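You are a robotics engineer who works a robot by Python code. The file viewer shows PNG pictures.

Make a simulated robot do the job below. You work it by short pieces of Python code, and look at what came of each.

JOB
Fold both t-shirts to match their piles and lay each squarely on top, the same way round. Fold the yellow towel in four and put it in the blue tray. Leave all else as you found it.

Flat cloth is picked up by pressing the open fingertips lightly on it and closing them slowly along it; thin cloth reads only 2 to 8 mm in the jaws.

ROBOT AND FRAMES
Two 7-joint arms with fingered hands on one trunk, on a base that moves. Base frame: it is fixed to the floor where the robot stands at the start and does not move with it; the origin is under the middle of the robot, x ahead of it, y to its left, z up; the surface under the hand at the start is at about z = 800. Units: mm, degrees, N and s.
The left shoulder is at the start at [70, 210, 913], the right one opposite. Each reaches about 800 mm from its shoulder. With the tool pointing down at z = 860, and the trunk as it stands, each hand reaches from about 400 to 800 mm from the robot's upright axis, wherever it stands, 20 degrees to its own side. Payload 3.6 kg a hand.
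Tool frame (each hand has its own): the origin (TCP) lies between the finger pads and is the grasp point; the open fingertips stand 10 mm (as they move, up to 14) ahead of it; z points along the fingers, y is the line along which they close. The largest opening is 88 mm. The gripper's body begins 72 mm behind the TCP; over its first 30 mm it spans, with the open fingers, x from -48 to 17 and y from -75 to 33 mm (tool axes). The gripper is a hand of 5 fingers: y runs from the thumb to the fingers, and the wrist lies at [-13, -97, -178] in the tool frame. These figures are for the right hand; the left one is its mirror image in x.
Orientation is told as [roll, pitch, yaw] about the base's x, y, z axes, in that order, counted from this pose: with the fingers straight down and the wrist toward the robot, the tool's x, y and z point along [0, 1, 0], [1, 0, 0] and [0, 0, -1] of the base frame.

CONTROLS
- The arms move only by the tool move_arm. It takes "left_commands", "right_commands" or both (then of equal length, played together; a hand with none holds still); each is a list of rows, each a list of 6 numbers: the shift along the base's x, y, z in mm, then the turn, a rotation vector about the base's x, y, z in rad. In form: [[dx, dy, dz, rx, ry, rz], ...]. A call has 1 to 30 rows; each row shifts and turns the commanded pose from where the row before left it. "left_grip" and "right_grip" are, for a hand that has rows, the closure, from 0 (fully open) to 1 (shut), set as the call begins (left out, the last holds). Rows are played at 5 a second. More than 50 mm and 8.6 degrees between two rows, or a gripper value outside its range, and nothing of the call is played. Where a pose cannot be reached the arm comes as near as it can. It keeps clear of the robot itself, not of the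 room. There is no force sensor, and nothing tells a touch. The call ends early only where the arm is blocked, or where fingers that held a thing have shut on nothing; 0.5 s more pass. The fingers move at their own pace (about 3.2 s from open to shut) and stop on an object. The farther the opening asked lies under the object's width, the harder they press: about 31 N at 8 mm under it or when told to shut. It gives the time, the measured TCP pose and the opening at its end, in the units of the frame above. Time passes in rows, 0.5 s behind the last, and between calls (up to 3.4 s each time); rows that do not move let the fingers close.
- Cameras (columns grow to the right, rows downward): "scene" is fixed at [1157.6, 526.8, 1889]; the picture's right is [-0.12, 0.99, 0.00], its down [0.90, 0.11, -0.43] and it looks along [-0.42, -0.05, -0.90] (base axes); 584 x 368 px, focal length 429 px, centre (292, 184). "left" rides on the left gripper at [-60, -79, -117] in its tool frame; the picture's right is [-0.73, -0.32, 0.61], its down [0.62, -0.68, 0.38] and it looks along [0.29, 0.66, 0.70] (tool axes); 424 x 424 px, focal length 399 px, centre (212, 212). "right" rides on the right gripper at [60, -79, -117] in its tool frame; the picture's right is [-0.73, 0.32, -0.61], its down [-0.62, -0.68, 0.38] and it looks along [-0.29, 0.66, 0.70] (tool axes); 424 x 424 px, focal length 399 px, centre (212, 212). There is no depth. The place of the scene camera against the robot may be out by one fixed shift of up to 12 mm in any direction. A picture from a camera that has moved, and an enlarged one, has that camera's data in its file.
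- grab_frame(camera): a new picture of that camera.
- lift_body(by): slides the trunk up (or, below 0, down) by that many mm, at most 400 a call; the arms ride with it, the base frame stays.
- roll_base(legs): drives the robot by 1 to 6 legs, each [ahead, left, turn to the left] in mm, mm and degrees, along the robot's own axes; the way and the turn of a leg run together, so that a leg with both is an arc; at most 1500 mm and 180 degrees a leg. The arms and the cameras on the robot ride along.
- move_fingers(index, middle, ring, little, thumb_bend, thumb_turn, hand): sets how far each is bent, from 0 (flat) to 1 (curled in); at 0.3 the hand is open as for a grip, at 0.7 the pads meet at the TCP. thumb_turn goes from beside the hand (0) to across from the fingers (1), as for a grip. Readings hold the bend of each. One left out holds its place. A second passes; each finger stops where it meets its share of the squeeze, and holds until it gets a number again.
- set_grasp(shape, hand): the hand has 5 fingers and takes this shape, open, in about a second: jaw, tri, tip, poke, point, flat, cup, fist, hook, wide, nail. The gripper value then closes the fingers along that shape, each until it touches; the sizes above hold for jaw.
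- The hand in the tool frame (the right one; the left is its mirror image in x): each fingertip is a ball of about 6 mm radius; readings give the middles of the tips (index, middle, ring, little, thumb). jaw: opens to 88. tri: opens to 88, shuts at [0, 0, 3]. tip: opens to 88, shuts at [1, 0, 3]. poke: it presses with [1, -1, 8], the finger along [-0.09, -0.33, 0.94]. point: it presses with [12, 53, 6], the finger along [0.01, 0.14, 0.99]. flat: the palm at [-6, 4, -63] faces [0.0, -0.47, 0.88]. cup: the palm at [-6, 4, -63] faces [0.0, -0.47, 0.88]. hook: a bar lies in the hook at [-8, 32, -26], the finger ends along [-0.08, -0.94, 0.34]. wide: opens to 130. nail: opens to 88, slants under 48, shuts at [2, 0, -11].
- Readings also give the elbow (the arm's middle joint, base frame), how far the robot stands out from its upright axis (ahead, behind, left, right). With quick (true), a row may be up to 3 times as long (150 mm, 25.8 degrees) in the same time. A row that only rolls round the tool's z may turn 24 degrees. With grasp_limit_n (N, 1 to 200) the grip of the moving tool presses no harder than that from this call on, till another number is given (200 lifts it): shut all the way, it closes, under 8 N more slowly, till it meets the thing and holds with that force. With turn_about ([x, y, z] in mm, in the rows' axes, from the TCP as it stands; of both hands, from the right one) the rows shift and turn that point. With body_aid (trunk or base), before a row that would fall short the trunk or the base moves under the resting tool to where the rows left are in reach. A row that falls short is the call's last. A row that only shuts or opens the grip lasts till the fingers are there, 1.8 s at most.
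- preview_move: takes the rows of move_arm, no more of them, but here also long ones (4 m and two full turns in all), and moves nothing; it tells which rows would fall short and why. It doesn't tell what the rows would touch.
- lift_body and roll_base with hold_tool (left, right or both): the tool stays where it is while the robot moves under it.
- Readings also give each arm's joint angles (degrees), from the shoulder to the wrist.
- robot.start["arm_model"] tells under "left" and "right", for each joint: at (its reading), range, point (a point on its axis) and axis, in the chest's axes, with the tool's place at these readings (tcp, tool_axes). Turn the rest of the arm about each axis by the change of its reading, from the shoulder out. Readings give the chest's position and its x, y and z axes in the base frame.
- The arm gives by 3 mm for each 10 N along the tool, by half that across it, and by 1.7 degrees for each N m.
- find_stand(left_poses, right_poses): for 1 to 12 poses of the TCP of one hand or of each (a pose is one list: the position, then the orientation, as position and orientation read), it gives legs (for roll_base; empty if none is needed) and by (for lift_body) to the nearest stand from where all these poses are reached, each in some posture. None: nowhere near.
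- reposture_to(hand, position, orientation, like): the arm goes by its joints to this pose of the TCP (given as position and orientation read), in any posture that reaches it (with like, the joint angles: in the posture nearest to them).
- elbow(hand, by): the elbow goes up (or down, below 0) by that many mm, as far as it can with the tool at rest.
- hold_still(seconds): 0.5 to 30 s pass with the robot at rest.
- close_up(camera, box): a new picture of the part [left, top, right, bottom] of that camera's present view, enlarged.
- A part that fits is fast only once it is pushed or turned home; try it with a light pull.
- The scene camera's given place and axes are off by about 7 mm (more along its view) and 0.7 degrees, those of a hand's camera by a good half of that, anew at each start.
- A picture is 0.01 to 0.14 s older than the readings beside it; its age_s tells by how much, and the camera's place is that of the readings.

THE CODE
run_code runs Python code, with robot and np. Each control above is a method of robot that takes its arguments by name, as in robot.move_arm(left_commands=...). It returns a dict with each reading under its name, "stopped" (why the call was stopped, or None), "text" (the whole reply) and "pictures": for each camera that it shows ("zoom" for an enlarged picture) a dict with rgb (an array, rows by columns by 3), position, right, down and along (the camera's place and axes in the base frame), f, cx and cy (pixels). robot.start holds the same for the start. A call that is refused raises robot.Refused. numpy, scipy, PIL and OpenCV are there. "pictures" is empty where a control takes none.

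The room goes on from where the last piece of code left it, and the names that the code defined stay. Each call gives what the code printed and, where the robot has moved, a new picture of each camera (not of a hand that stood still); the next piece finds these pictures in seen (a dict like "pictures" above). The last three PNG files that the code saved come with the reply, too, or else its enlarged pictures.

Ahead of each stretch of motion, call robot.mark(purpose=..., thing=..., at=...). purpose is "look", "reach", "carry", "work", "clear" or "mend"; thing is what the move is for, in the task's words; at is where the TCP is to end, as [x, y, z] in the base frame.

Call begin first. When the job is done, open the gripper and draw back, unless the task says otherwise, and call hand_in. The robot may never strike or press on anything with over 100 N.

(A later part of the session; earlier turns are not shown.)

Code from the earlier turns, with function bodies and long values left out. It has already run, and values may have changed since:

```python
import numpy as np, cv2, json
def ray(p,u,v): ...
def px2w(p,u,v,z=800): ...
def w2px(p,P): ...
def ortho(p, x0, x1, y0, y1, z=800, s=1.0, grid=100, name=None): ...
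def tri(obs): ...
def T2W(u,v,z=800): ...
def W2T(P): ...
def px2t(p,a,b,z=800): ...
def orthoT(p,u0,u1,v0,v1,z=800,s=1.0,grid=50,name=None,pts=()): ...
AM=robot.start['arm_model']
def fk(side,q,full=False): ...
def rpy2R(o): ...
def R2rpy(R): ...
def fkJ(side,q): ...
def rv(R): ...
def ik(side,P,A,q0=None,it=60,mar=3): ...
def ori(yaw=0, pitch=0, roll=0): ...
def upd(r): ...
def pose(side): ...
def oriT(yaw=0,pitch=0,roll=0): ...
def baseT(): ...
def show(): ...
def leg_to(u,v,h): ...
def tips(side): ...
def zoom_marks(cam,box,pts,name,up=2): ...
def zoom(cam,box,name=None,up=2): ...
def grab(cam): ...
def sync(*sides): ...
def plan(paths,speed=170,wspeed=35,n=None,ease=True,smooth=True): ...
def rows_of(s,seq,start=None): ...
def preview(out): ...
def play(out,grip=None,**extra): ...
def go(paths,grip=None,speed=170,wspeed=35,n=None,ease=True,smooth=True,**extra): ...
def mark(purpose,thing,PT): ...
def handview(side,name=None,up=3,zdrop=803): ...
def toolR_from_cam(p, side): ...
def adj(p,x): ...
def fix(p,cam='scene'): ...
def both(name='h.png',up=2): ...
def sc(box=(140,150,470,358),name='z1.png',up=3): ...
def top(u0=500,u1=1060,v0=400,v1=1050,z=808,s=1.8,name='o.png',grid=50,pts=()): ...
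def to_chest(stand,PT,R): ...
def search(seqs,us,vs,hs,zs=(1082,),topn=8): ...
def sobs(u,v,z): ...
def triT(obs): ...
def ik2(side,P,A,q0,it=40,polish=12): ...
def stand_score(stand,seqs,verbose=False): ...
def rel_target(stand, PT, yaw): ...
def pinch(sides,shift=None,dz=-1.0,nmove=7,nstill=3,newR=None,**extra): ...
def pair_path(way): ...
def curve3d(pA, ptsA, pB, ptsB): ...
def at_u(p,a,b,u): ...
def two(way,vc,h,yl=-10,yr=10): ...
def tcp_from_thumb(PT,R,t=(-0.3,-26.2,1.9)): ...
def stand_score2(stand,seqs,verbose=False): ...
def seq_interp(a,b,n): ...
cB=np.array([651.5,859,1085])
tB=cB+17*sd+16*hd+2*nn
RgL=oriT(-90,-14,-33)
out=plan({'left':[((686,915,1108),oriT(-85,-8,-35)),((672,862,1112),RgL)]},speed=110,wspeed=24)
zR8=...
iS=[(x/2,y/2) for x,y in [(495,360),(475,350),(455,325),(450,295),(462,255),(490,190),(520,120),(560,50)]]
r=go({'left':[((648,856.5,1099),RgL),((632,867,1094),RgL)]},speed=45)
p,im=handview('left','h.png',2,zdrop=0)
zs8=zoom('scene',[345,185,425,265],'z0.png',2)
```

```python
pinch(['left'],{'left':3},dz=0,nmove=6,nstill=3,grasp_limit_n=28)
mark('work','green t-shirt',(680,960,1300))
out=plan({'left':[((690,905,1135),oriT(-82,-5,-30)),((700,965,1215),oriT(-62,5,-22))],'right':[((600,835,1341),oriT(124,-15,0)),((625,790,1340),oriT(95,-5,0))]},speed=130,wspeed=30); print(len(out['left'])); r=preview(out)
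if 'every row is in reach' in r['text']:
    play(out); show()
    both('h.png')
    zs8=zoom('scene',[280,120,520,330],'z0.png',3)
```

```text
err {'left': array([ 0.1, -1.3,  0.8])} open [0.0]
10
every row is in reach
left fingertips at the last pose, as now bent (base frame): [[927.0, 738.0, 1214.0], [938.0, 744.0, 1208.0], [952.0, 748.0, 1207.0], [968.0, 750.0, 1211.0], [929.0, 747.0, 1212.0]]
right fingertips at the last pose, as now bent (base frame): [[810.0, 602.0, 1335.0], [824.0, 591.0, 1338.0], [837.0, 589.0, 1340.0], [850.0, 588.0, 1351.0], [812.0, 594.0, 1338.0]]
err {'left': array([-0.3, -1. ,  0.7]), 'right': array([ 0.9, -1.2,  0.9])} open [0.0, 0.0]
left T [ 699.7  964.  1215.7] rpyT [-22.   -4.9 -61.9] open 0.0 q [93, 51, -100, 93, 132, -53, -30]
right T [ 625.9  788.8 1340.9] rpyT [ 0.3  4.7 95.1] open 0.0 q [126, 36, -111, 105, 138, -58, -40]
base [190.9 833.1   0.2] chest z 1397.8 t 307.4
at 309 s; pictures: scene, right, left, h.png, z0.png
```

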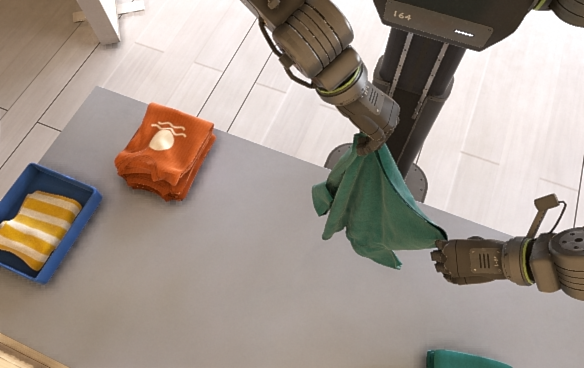

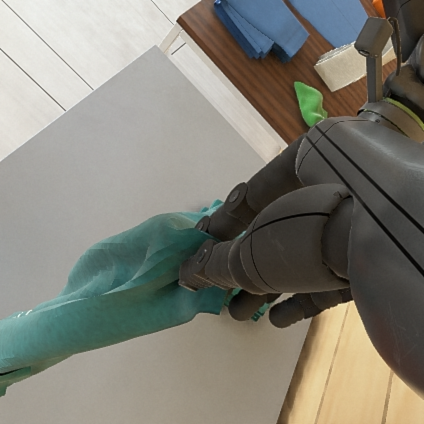

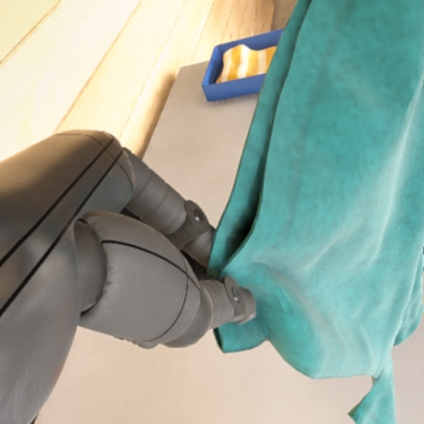

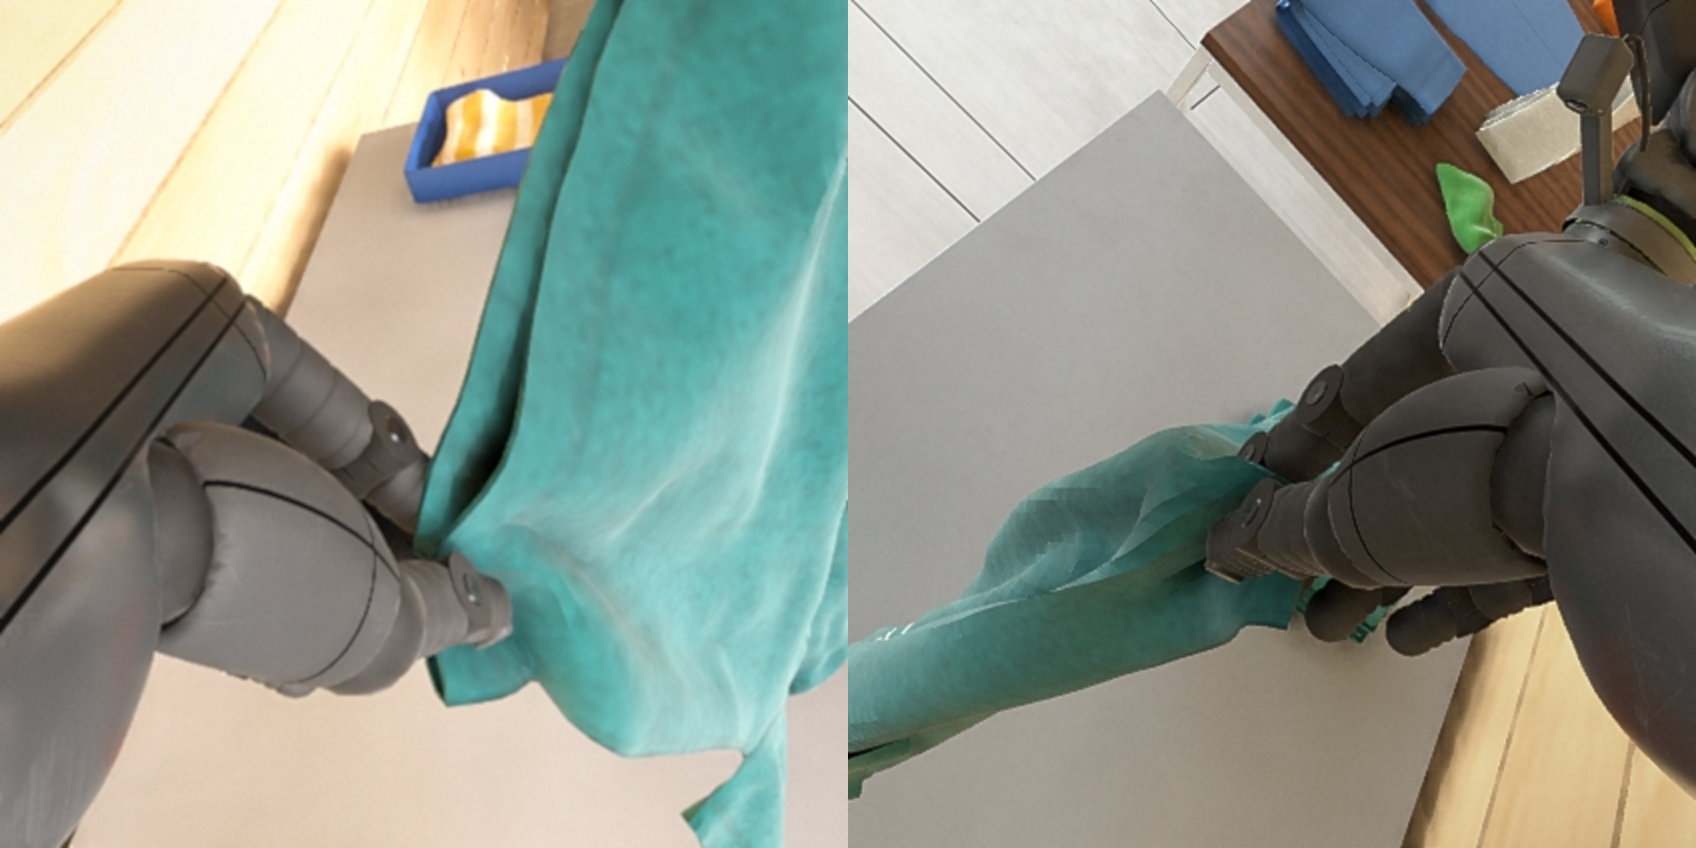

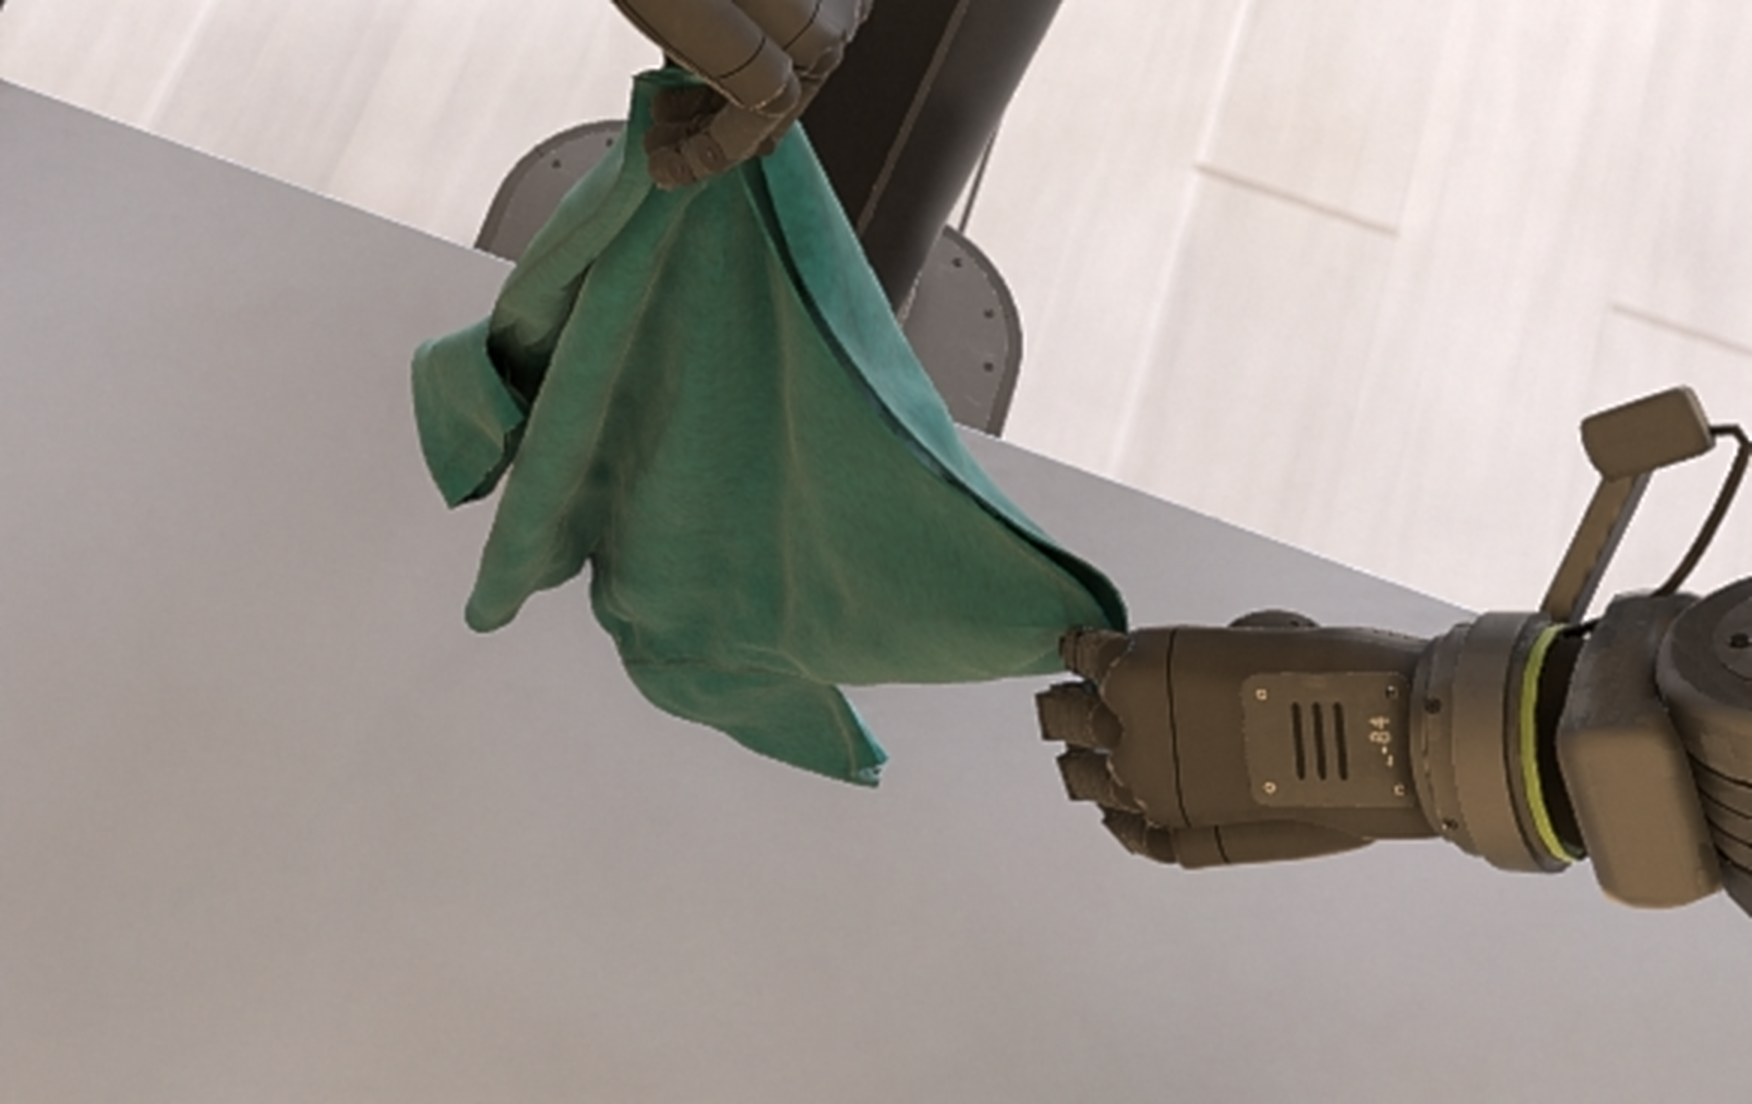

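```python
def lay_seq(uc,h,v0,v1,yl,yr):
    L=[];Rr=[]
    for f,z,pt in [(0,1240,25),(0.33,1090,25),(0.66,950,25),(1,822,25)]:
        v=v0+(v1-v0)*f
        L.append(((uc+h,v,z),oriT(yl,pt))); Rr.append(((uc-h,v,z),oriT(yr,pt)))
    return {'left':L,'right':Rr}
def stand_score3(stand,seqs,verbose=False):
    worst=1e9
    for s,seq in seqs.items():
        q=np.array([120,40,-110,105,75,-55,55],float)
        lo,hi=np.array(AM[s]['range']).T; lo=lo.copy(); lo[1]=-15; lo[3]=20
        for PT,R in seq:
            P,A=to_chest(stand,PT,R); q,e=ik2(s,P,A,q,polish=6)
            if e>2:
                if verbose: print(s,PT,'FAIL',e)
                return -100-e
            m=np.minimum(q-lo,hi-q).min()
            if verbose: print(s,np.round(PT),q.round(),round(m))
            worst=min(worst,m)
    return worst
sq=lay_seq(735,132,560,940,-90,-70)
res=[(round(stand_score3((u,v,h,z),sq)),u,v,h,z) for u in (250,315) for v in (1000,1080,1160) for h in (-35,-50,-65) for z in (1200,)]
res.sort(reverse=True); print(res)
stand_score3(res[0][1:],sq,True)
```

```text
[(-119, 315, 1160, -65, 1200), (-119, 250, 1000, -65, 1200), (-128, 315, 1080, -65, 1200), (-135, 315, 1080, -50, 1200), (-137, 250, 1080, -65, 1200), (-149, 315, 1000, -35, 1200), (-168, 315, 1000, -50, 1200), (-172, 250, 1000, -50, 1200), (-187, 315, 1000, -65, 1200), (-222, 250, 1080, -35, 1200), (-237, 315, 1160, -35, 1200), (-255, 315, 1080, -35, 1200), (-306, 250, 1000, -35, 1200), (-309, 315, 1160, -50, 1200), (-313, 250, 1080, -50, 1200), (-349, 250, 1160, -50, 1200), (-357, 250, 1160, -65, 1200), (-391, 250, 1160, -35, 1200)]
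left [ 867  560 1240] [104.  23. -82.  24. 110. -51. -30.] 4
left [ 867.  685. 1090.] [ 87.  62. -84.  85.  92. -31.  -4.] 50
left [867. 811. 950.] [ 46.  80. -64. 102.  94. -13. -16.] 42
left [867 940 822] [ 11.  86. -60.  98.  53.  20.  18.] 46
right [ 603  560 1240] [ 127.    7. -115.   75.   69.  -62.   82.] 19
right [ 603.  685. 1090.] [ 128.   -3. -126.  103.   58.  -69.  123.] 12
right (603, 810.8, 950) FAIL 18.868883220860038
at 309 s; pictures: none, as the robot has not moved
```

```python
def lay_seq(uc,h,v0,v1,yl,yr,p0=30,p1=15):
    L=[];Rr=[]
    for f in (0,0.33,0.66,1):
        v=v0+(v1-v0)*f; z=1225+(825-1225)*f; pt=p0+(p1-p0)*f
        L.append(((uc+h,v,z),oriT(yl,pt))); Rr.append(((uc-h,v,z),oriT(yr,pt)))
    return {'left':L,'right':Rr}
sq=lay_seq(720,132,570,930,-85,-45)
res=[(round(stand_score3((u,v,h,z),sq)),u,v,h,z) for u in (250,310) for v in (980,1050,1120) for h in (-30,-45,-60) for z in (1290,)]
res.sort(reverse=True); print(res)
stand_score3(res[0][1:],sq,True)
```

```text
[(-108, 250, 980, -60, 1290), (-109, 310, 1050, -30, 1290), (-111, 250, 1120, -60, 1290), (-111, 250, 1050, -45, 1290), (-116, 250, 1050, -60, 1290), (-122, 310, 1120, -45, 1290), (-123, 310, 1050, -60, 1290), (-124, 310, 1120, -60, 1290), (-126, 310, 1050, -45, 1290), (-130, 250, 980, -30, 1290), (-136, 310, 980, -30, 1290), (-138, 250, 980, -45, 1290), (-149, 310, 980, -45, 1290), (-151, 310, 980, -60, 1290), (-164, 250, 1050, -30, 1290), (-179, 250, 1120, -45, 1290), (-316, 310, 1120, -30, 1290), (-356, 250, 1120, -30, 1290)]
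left [ 852  570 1225] [ 92.  66. -85.  87.  98. -30.  -8.] 51
left [ 852.  689. 1093.] [ 53.  83. -64. 101. 105. -20. -24.] 43
left (852, 807.6, 961.0) FAIL 8.063424193149341
at 309 s; pictures: none, as the robot has not moved
```

```python
def lay2(uc,h,a,b,yl,yr,n=4):
    L=[];Rr=[]
    for f in np.linspace(0,1,n):
        v,z,pt=np.array(a)*(1-f)+np.array(b)*f
        L.append(((uc+h,v,z),oriT(yl,pt))); Rr.append(((uc-h,v,z),oriT(yr,pt)))
    return {'left':L,'right':Rr}
sq1=lay2(725,132,(550,1235,25),(790,995,20),-80,-50)
res=[(round(stand_score3((u,v,h,z),sq1)),u,v,h,z) for u in (230,290) for v in (900,980,1060) for h in (-30,-45) for z in (1290,)]
res.sort(reverse=True); print(res[:6]); stand_score3(res[0][1:],sq1,True)
sq2=lay2(725,132,(790,995,20),(965,822,25),-80,-55)
res=[(round(stand_score3((u,v,h,z),sq2)),u,v,h,z) for u in (230,290) for v in (1100,1180,1260) for h in (-30,-45) for z in (1150,1290)]
res.sort(reverse=True); print(res[:8]); stand_score3(res[0][1:],sq2,True)
```

```text
[(-103, 230, 900, -30, 1290), (-107, 290, 1060, -45, 1290), (-110, 290, 900, -30, 1290), (-112, 230, 980, -30, 1290), (-115, 290, 980, -30, 1290), (-117, 230, 1060, -45, 1290)]
left [ 857.  550. 1235.] [ 93.  19. -82.  54. 108. -40. -24.] 34
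left [ 857.  630. 1155.] [ 86.  36. -85.  74. 105. -33. -22.] 48
left [ 857.  710. 1075.] [ 73.  47. -80.  83. 105. -31. -31.] 50
left [857. 790. 995.] [ 54.  54. -67.  83. 110. -33. -48.] 48
right [ 593.  550. 1235.] [ 149.   19. -136.  131.   65.  -73.  129.] 8
right [ 593.  630. 1155.] [ 143.   -3. -134.  131.   69.  -74.  150.] 7
right (593, np.float64(710.0), np.float64(1075.0)) FAIL 3.4621966889549234
[(-103, 290, 1260, -30, 1150), (-103, 290, 1100, -30, 1150), (-103, 290, 1100, -45, 1150), (-103, 230, 1180, -45, 1290), (-107, 290, 1260, -45, 1150), (-107, 290, 1180, -30, 1150), (-108, 290, 1260, -45, 1290), (-108, 230, 1180, -30, 1150)]
left (857, np.float64(790.0), np.float64(995.0)) FAIL 2.6313173803887984
at 309 s; pictures: none, as the robot has not moved
```

```python
def lay3(uc,h,a,b,ol,orr,n=4):
    L=[];Rr=[]
    for f in np.linspace(0,1,n):
        v,z=np.array(a)*(1-f)+np.array(b)*f
        L.append(((uc+h,v,z),oriT(*ol))); Rr.append(((uc-h,v,z),oriT(*orr)))
    return {'left':L,'right':Rr}
import time; t0=time.time()
for name,a,b_,vs,zs_ in [('1',(550,1235),(780,1005),(880,960,1040),(1290,)),('2',(780,1005),(960,822),(1080,1160,1240),(1130,1290))]:
    sq=lay3(735,132,a,b_,(-80,20,0),(-35,0,0))
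    res=[(round(stand_score3((u,v,h,z),sq)),u,v,h,z) for u in (170,240) for v in vs for h in (-30,-48) for z in zs_]
    res.sort(reverse=True); print(name,res[:8]); stand_score3(res[0][1:],sq,True)
print(time.time()-t0)
```

```text
1 [(7, 240, 1040, -48, 1290), (3, 240, 960, -48, 1290), (1, 240, 880, -30, 1290), (0, 170, 960, -48, 1290), (-106, 240, 960, -30, 1290), (-110, 240, 880, -48, 1290), (-117, 170, 880, -30, 1290), (-119, 170, 880, -48, 1290)]
left [ 867.  550. 1235.] [ 96.  15. -84.  27. 109. -46. -28.] 7
left [ 867.  627. 1158.] [ 89.  39. -87.  64.  98. -35. -11.] 44
left [ 867.  703. 1082.] [ 75.  53. -81.  80.  91. -29. -11.] 52
left [ 867.  780. 1005.] [ 57.  62. -71.  86.  96. -23. -24.] 58
right [ 603.  550. 1235.] [ 123.   24. -116.   87.   93.  -56.   51.] 25
right [ 603.  627. 1158.] [ 119.   20. -118.  101.   77.  -54.   75.] 27
right [ 603.  703. 1082.] [ 110.   12. -117.  108.   62.  -60.   96.] 21
right [ 603.  780. 1005.] [ 101.    0. -120.  108.   51.  -65.  111.] 15
2 [(16, 240, 1240, -48, 1130), (14, 240, 1240, -48, 1290), (9, 240, 1160, -30, 1130), (8, 240, 1160, -48, 1290), (7, 240, 1160, -48, 1130), (6, 170, 1080, -30, 1130), (4, 240, 1080, -30, 1130), (3, 240, 1080, -30, 1290)]
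left [ 867.  780. 1005.] [ 88.  27. -84.  49. 100. -38. -18.] 29
left [867. 840. 944.] [ 80.  41. -83.  67.  93. -32. -12.] 47
left [867. 900. 883.] [ 70.  50. -79.  76.  91. -26. -15.] 55
left [867. 960. 822.] [ 54.  56. -69.  81.  94. -23. -26.] 58
right [ 603.  780. 1005.] [ 116.   24. -115.   95.   79.  -55.   65.] 26
right [603. 840. 944.] [ 109.   20. -115.  103.   65.  -58.   82.] 23
right [603. 900. 883.] [ 103.   13. -117.  107.   55.  -61.   97.] 20
right [603. 960. 822.] [  96.    4. -120.  106.   46.  -65.  108.] 16
0.8230645656585693
at 309 s; pictures: none, as the robot has not moved
```

```python
S1=(245,975,-48)
mark('carry','green t-shirt',(735,520,1335))
pl,yl=rel_target(S1,(735+128,520,1335),-80); pr_,yr=rel_target(S1,(735-128,520,1335),-35)
print(np.round(pl),yl,np.round(pr_),yr)
out=plan({'left':[((800,975,1290),oriT(-47,12,-10)),(pl,oriT(yl,22,0))],'right':[((690,785,1338),oriT(55,-3,0)),(pr_,oriT(yr,2,0))]},speed=130,wspeed=32); print(len(out['left'])); r=preview(out)
d=[np.linalg.norm(a[0]-b[0]) for a,b in zip(out['left'],out['right'])]; print(np.round(d))
if 'every row is in reach' in r['text'] and max(d)<262:
    play(out)
    upd(robot.roll_base(legs=[leg_to(*S1)])); sync(); show()
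    both('h.png')
    zs8=zoom('scene',[60,90,380,368],'z0.png',3)
```

```text
[ 942.  991. 1335.] -31.799999999999997 [ 771.  800. 1335.] 13.200000000000003
15
every row is in reach
left fingertips at the last pose, as now bent (base frame): [[1171.0, 696.0, 1333.0], [1179.0, 708.0, 1331.0], [1188.0, 719.0, 1335.0], [1196.0, 729.0, 1345.0], [1170.0, 705.0, 1331.0]]
right fingertips at the last pose, as now bent (base frame): [[966.0, 570.0, 1331.0], [956.0, 554.0, 1333.0], [956.0, 541.0, 1335.0], [956.0, 528.0, 1346.0], [958.0, 566.0, 1333.0]]
[226. 224. 222. 221. 220. 222. 224. 227. 230. 234. 239. 244. 250. 254. 256.]
err {'left': array([ 0.7, -1. ,  0. ]), 'right': array([ 1.4, -0.4,  1.2])} open [0.0, 0.0]
left T [ 867.1  524.9 1335.3] rpyT [  0.1 -21.8 -79.3] open 0.0 q [103, 31, -103, 56, 115, -33, -14]
right T [ 611.5  522.1 1336.2] rpyT [  0.3  -2.  -34.3] open 0.0 q [132, 20, -126, 95, 94, -47, 62]
base [244.3 972.9 -47.5] chest z 1398.4 t 315.9
at 319 s; pictures: scene, right, left, h.png, z0.png
```

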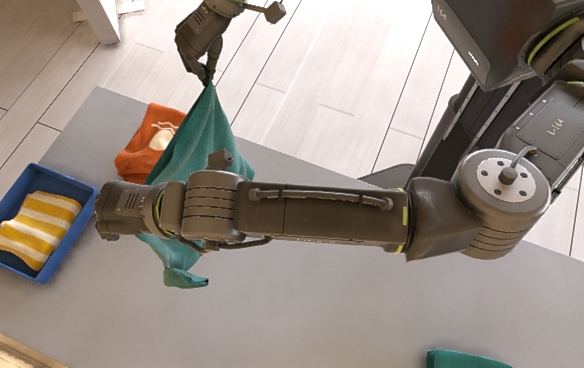

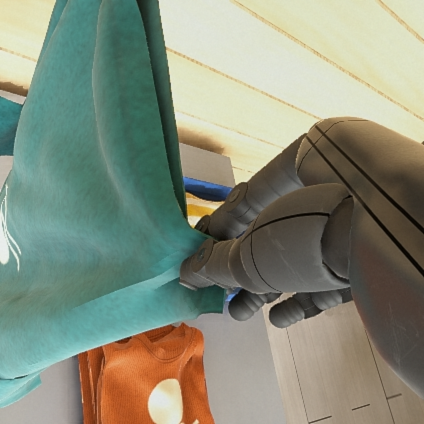

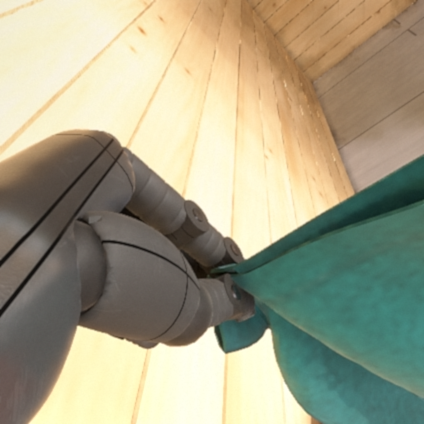

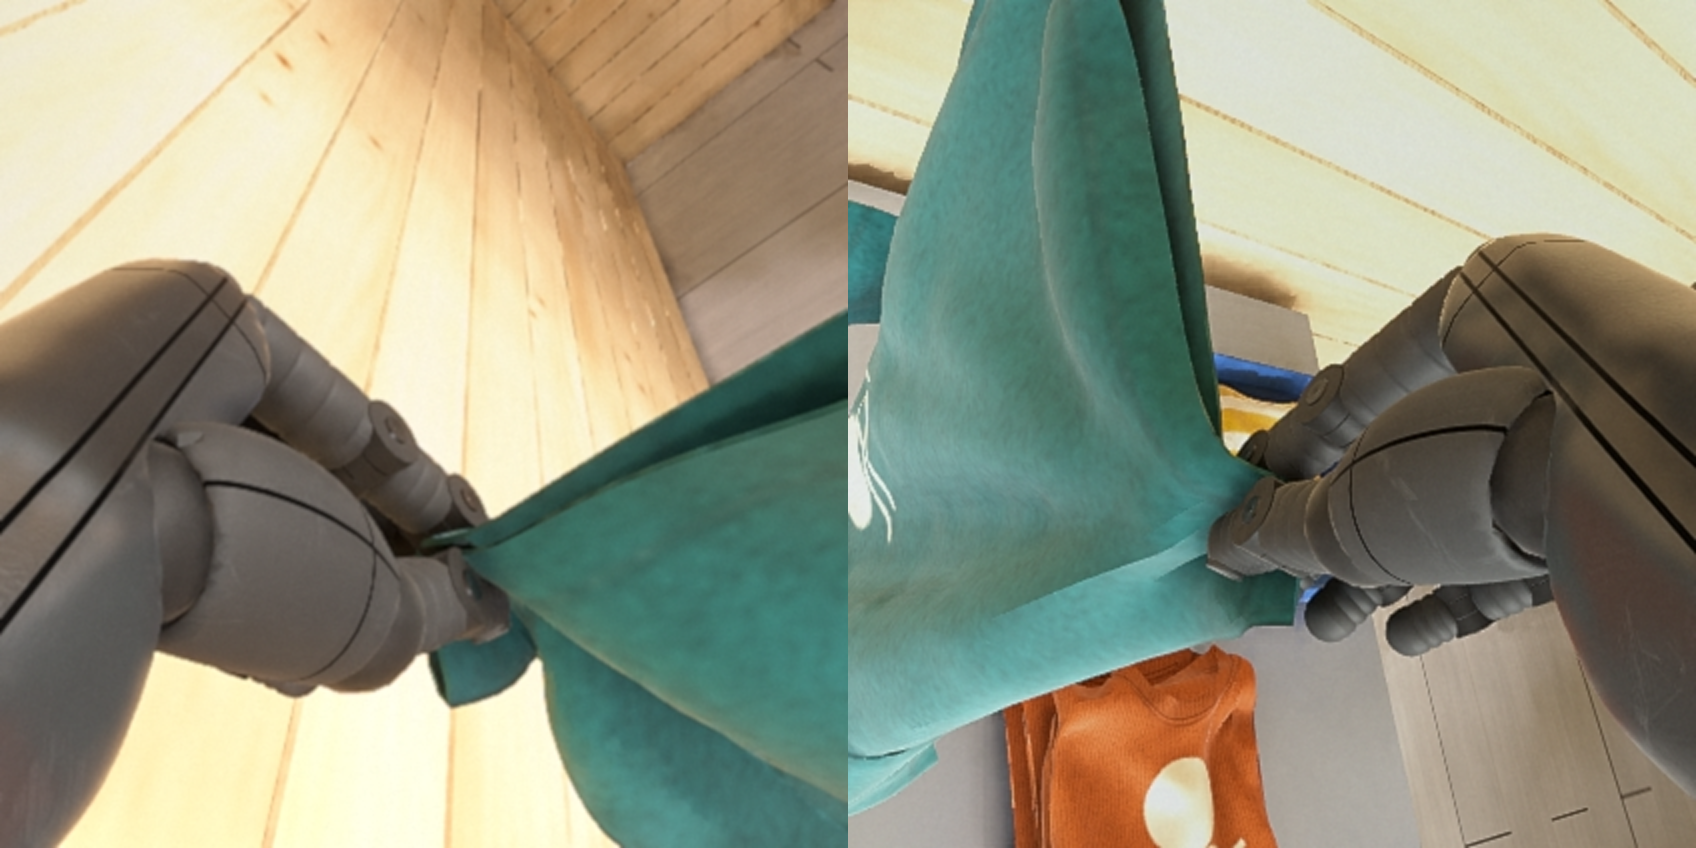

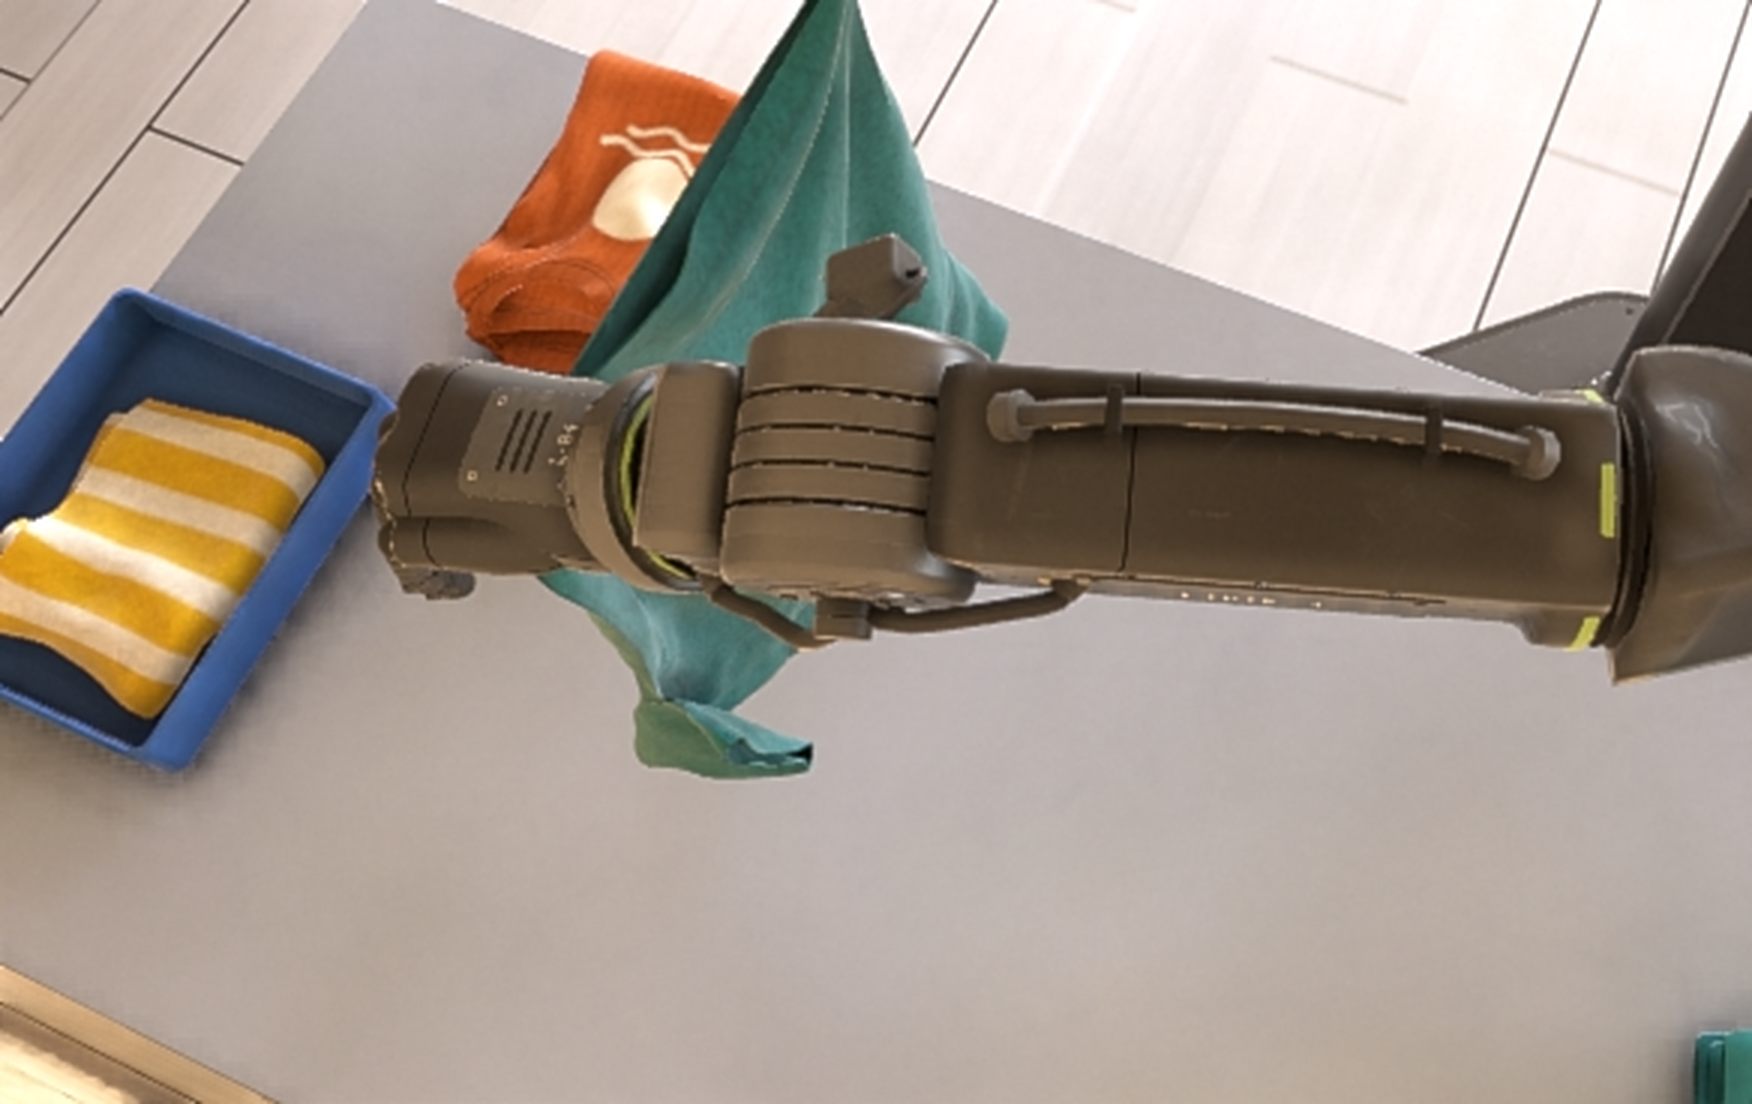

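```python
pR=grab('right'); pL=grab('left'); pS=zoom('scene',[110,60,290,300],'z0.png',3)
zR9=zoom('right',[0,0,424,424],'z1.png',3)
hb=[(x/2,y/2) for x,y in [(372,430),(360,330),(345,200),(330,90),(316,2)]]
curve3d(pR,hb,zs8,[(x/3,y/3) for x,y in [(808,0),(740,95),(660,230),(578,368)]])
hf=[(x/2,y/2) for x,y in [(368,420),(335,300),(310,170),(290,60),(270,2)]]
curve3d(pR,hf,zs8,[(x/3,y/3) for x,y in [(820,0),(750,110),(700,200),(680,265),(630,320),(580,368)]])
for z in (900,950,1000): print(z,[px2t(zs8,x/3,y/3,z) for x,y in [(812,745),(640,760),(655,700),(1005,320),(945,250)]])
```

```text
(186.0, 215.0) [ 640.2  521.9 1331.5] [0. 0.]
(180.0, 165.0) [ 668.   518.1 1328.1] [0. 0.]
(172.5, 100.0) [ 705.3  517.6 1329.6] [0. 0.]
(165.0, 45.0) [ 736.6  520.8 1334.4] [0. 0.]
(158.0, 1.0) [ 766.8  522.2 1336.1] [0. 0.]
(184.0, 210.0) [ 640.1  526.9 1335.4] [1.2 1.2]
(167.5, 150.0) [ 675.   523.6 1327.7] [0. 0.]
(155.0, 85.0) [ 719.4  521.6 1322.1] [0. 0.]
(145.0, 30.0) [ 802.8  500.3 1290.8] [0. 0.]
(135.0, 1.0) [ 765.9  533.2 1330.3] [0. 0.]
900 [array([850.2, 541.8, 900. ]), array([896. , 453.8, 900. ]), array([861.8, 444.3, 900. ]), array([555.9, 530. , 900. ]), array([523.8, 471.6, 900. ])]
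950 [array([856.8, 555.7, 950. ]), array([900.2, 472.1, 950. ]), array([867.8, 463.1, 950. ]), array([577.4, 544.5, 950. ]), array([546.9, 489. , 950. ])]
1000 [array([ 863.3,  569.6, 1000. ]), array([ 904.4,  490.5, 1000. ]), array([ 873.7,  482. , 1000. ]), array([ 598.8,  559. , 1000. ]), array([ 570. ,  506.5, 1000. ])]
at 320 s; pictures: z0.png, z1.png
```

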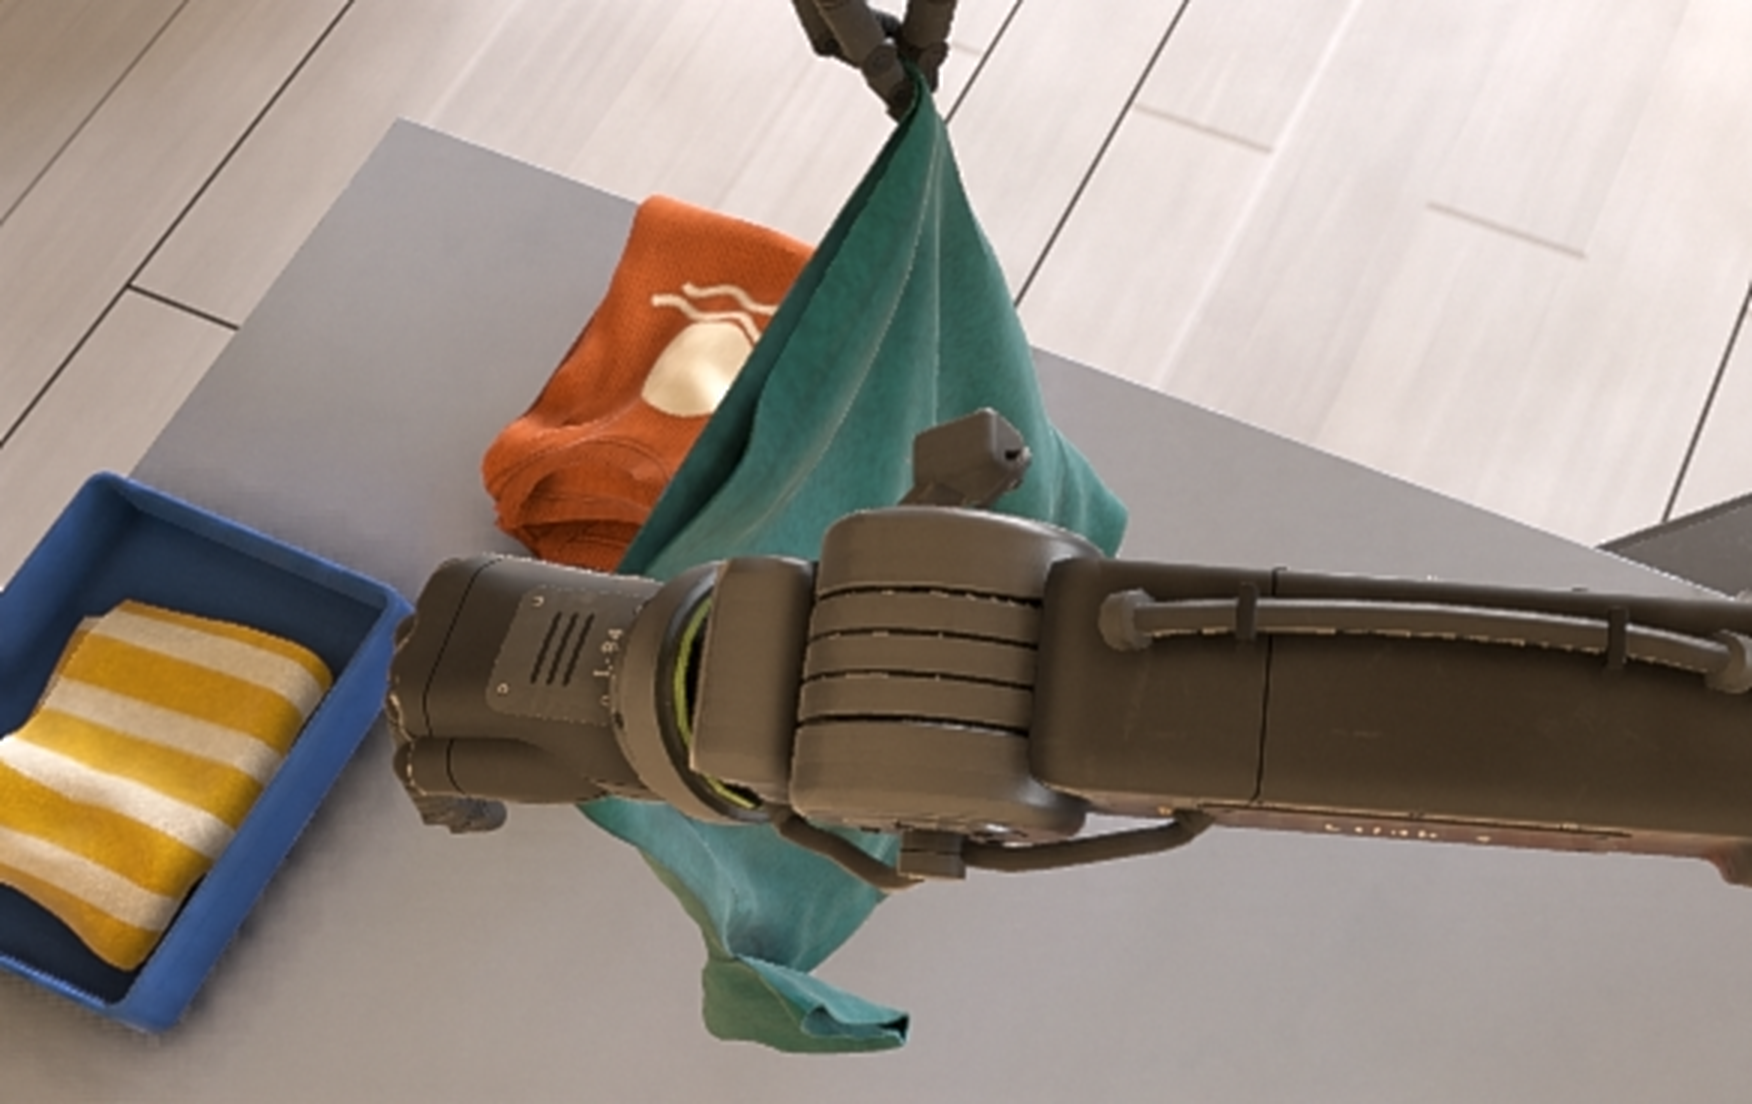

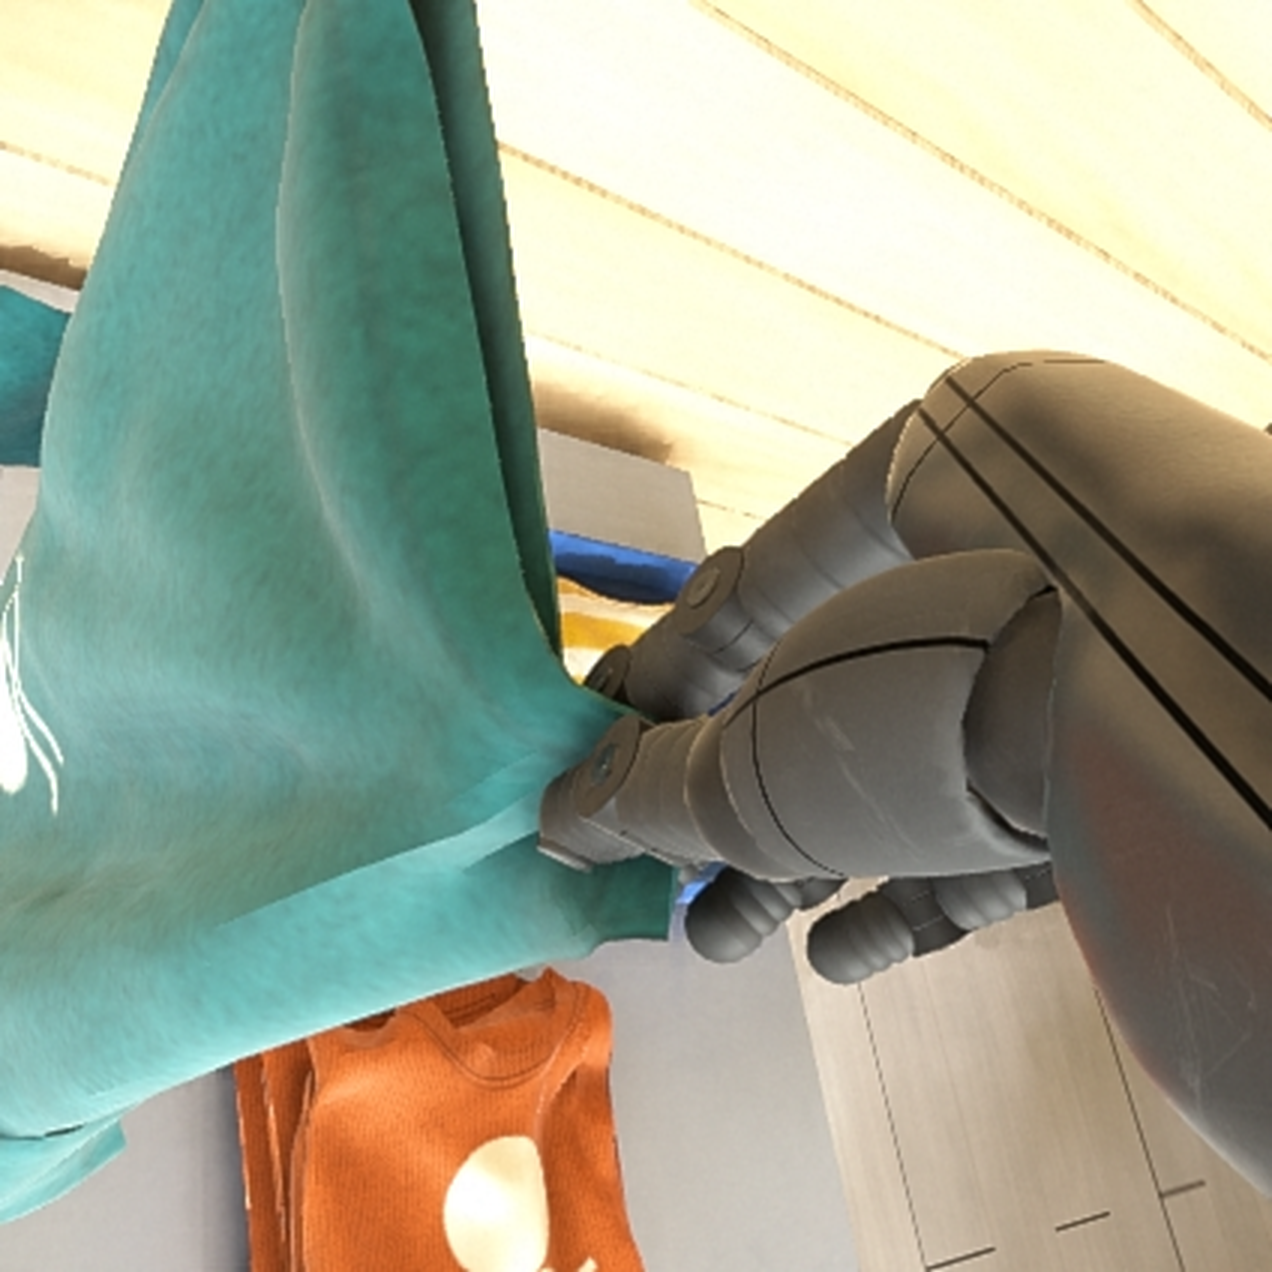

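```python
zR10=zoom('right',[0,310,114,424],'z1.png',2)
zs10=zoom('scene',[205,135,265,190],'z0.png',2)
zs11=zoom('scene',[150,235,225,300],'z2.png',2)
def rayT(p,a,b,zs): return [px2t(p,a,b,z) for z in zs]
print(rayT(zR9,125/3,1145/3,(1100,1080,1060,1040,1000)))
print(rayT(zR9,60/3,1135/3,(1120,1100,1080)))
print(rayT(pS,1050/3,425/3,(1120,1100,1080,1000)))
print(rayT(pS,1128/3,515/3,(1060,1020,980,940)))
print(rayT(pS,715/3,955/3,(1120,1100,1080)))
print(rayT(zR9,5/3,290/3,(1080,1040,1000)),rayT(zR9,5/3,465/3,(1040,1000,960)))
```

```text
[array([ 598.8,  507.8, 1100. ]), array([ 600.3,  501.5, 1080. ]), array([ 601.9,  495.2, 1060. ]), array([ 603.4,  488.9, 1040. ]), array([ 606.5,  476.2, 1000. ])]
[array([ 601.4,  529.4, 1120. ]), array([ 603.2,  524. , 1100. ]), array([ 605. ,  518.6, 1080. ])]
[array([ 624.3,  547.4, 1120. ]), array([ 615. ,  540.4, 1100. ]), array([ 605.8,  533.4, 1080. ]), array([ 568.7,  505.4, 1000. ])]
[array([ 626.2,  581.1, 1060. ]), array([ 609.1,  569.7, 1020. ]), array([592.1, 558.4, 980. ]), array([575., 547., 940.])]
[array([ 890.1,  528.4, 1120. ]), array([ 887.8,  520.9, 1100. ]), array([ 885.5,  513.4, 1080. ])]
[array([ 888.6,  544.3, 1080. ]), array([ 922.5,  536.2, 1040. ]), array([ 956.5,  528.2, 1000. ])] [array([ 842.1,  532.9, 1040. ]), array([ 868.2,  524.5, 1000. ]), array([894.4, 516.1, 960. ])]
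at 320 s; pictures: z1.png, z0.png, z2.png
```

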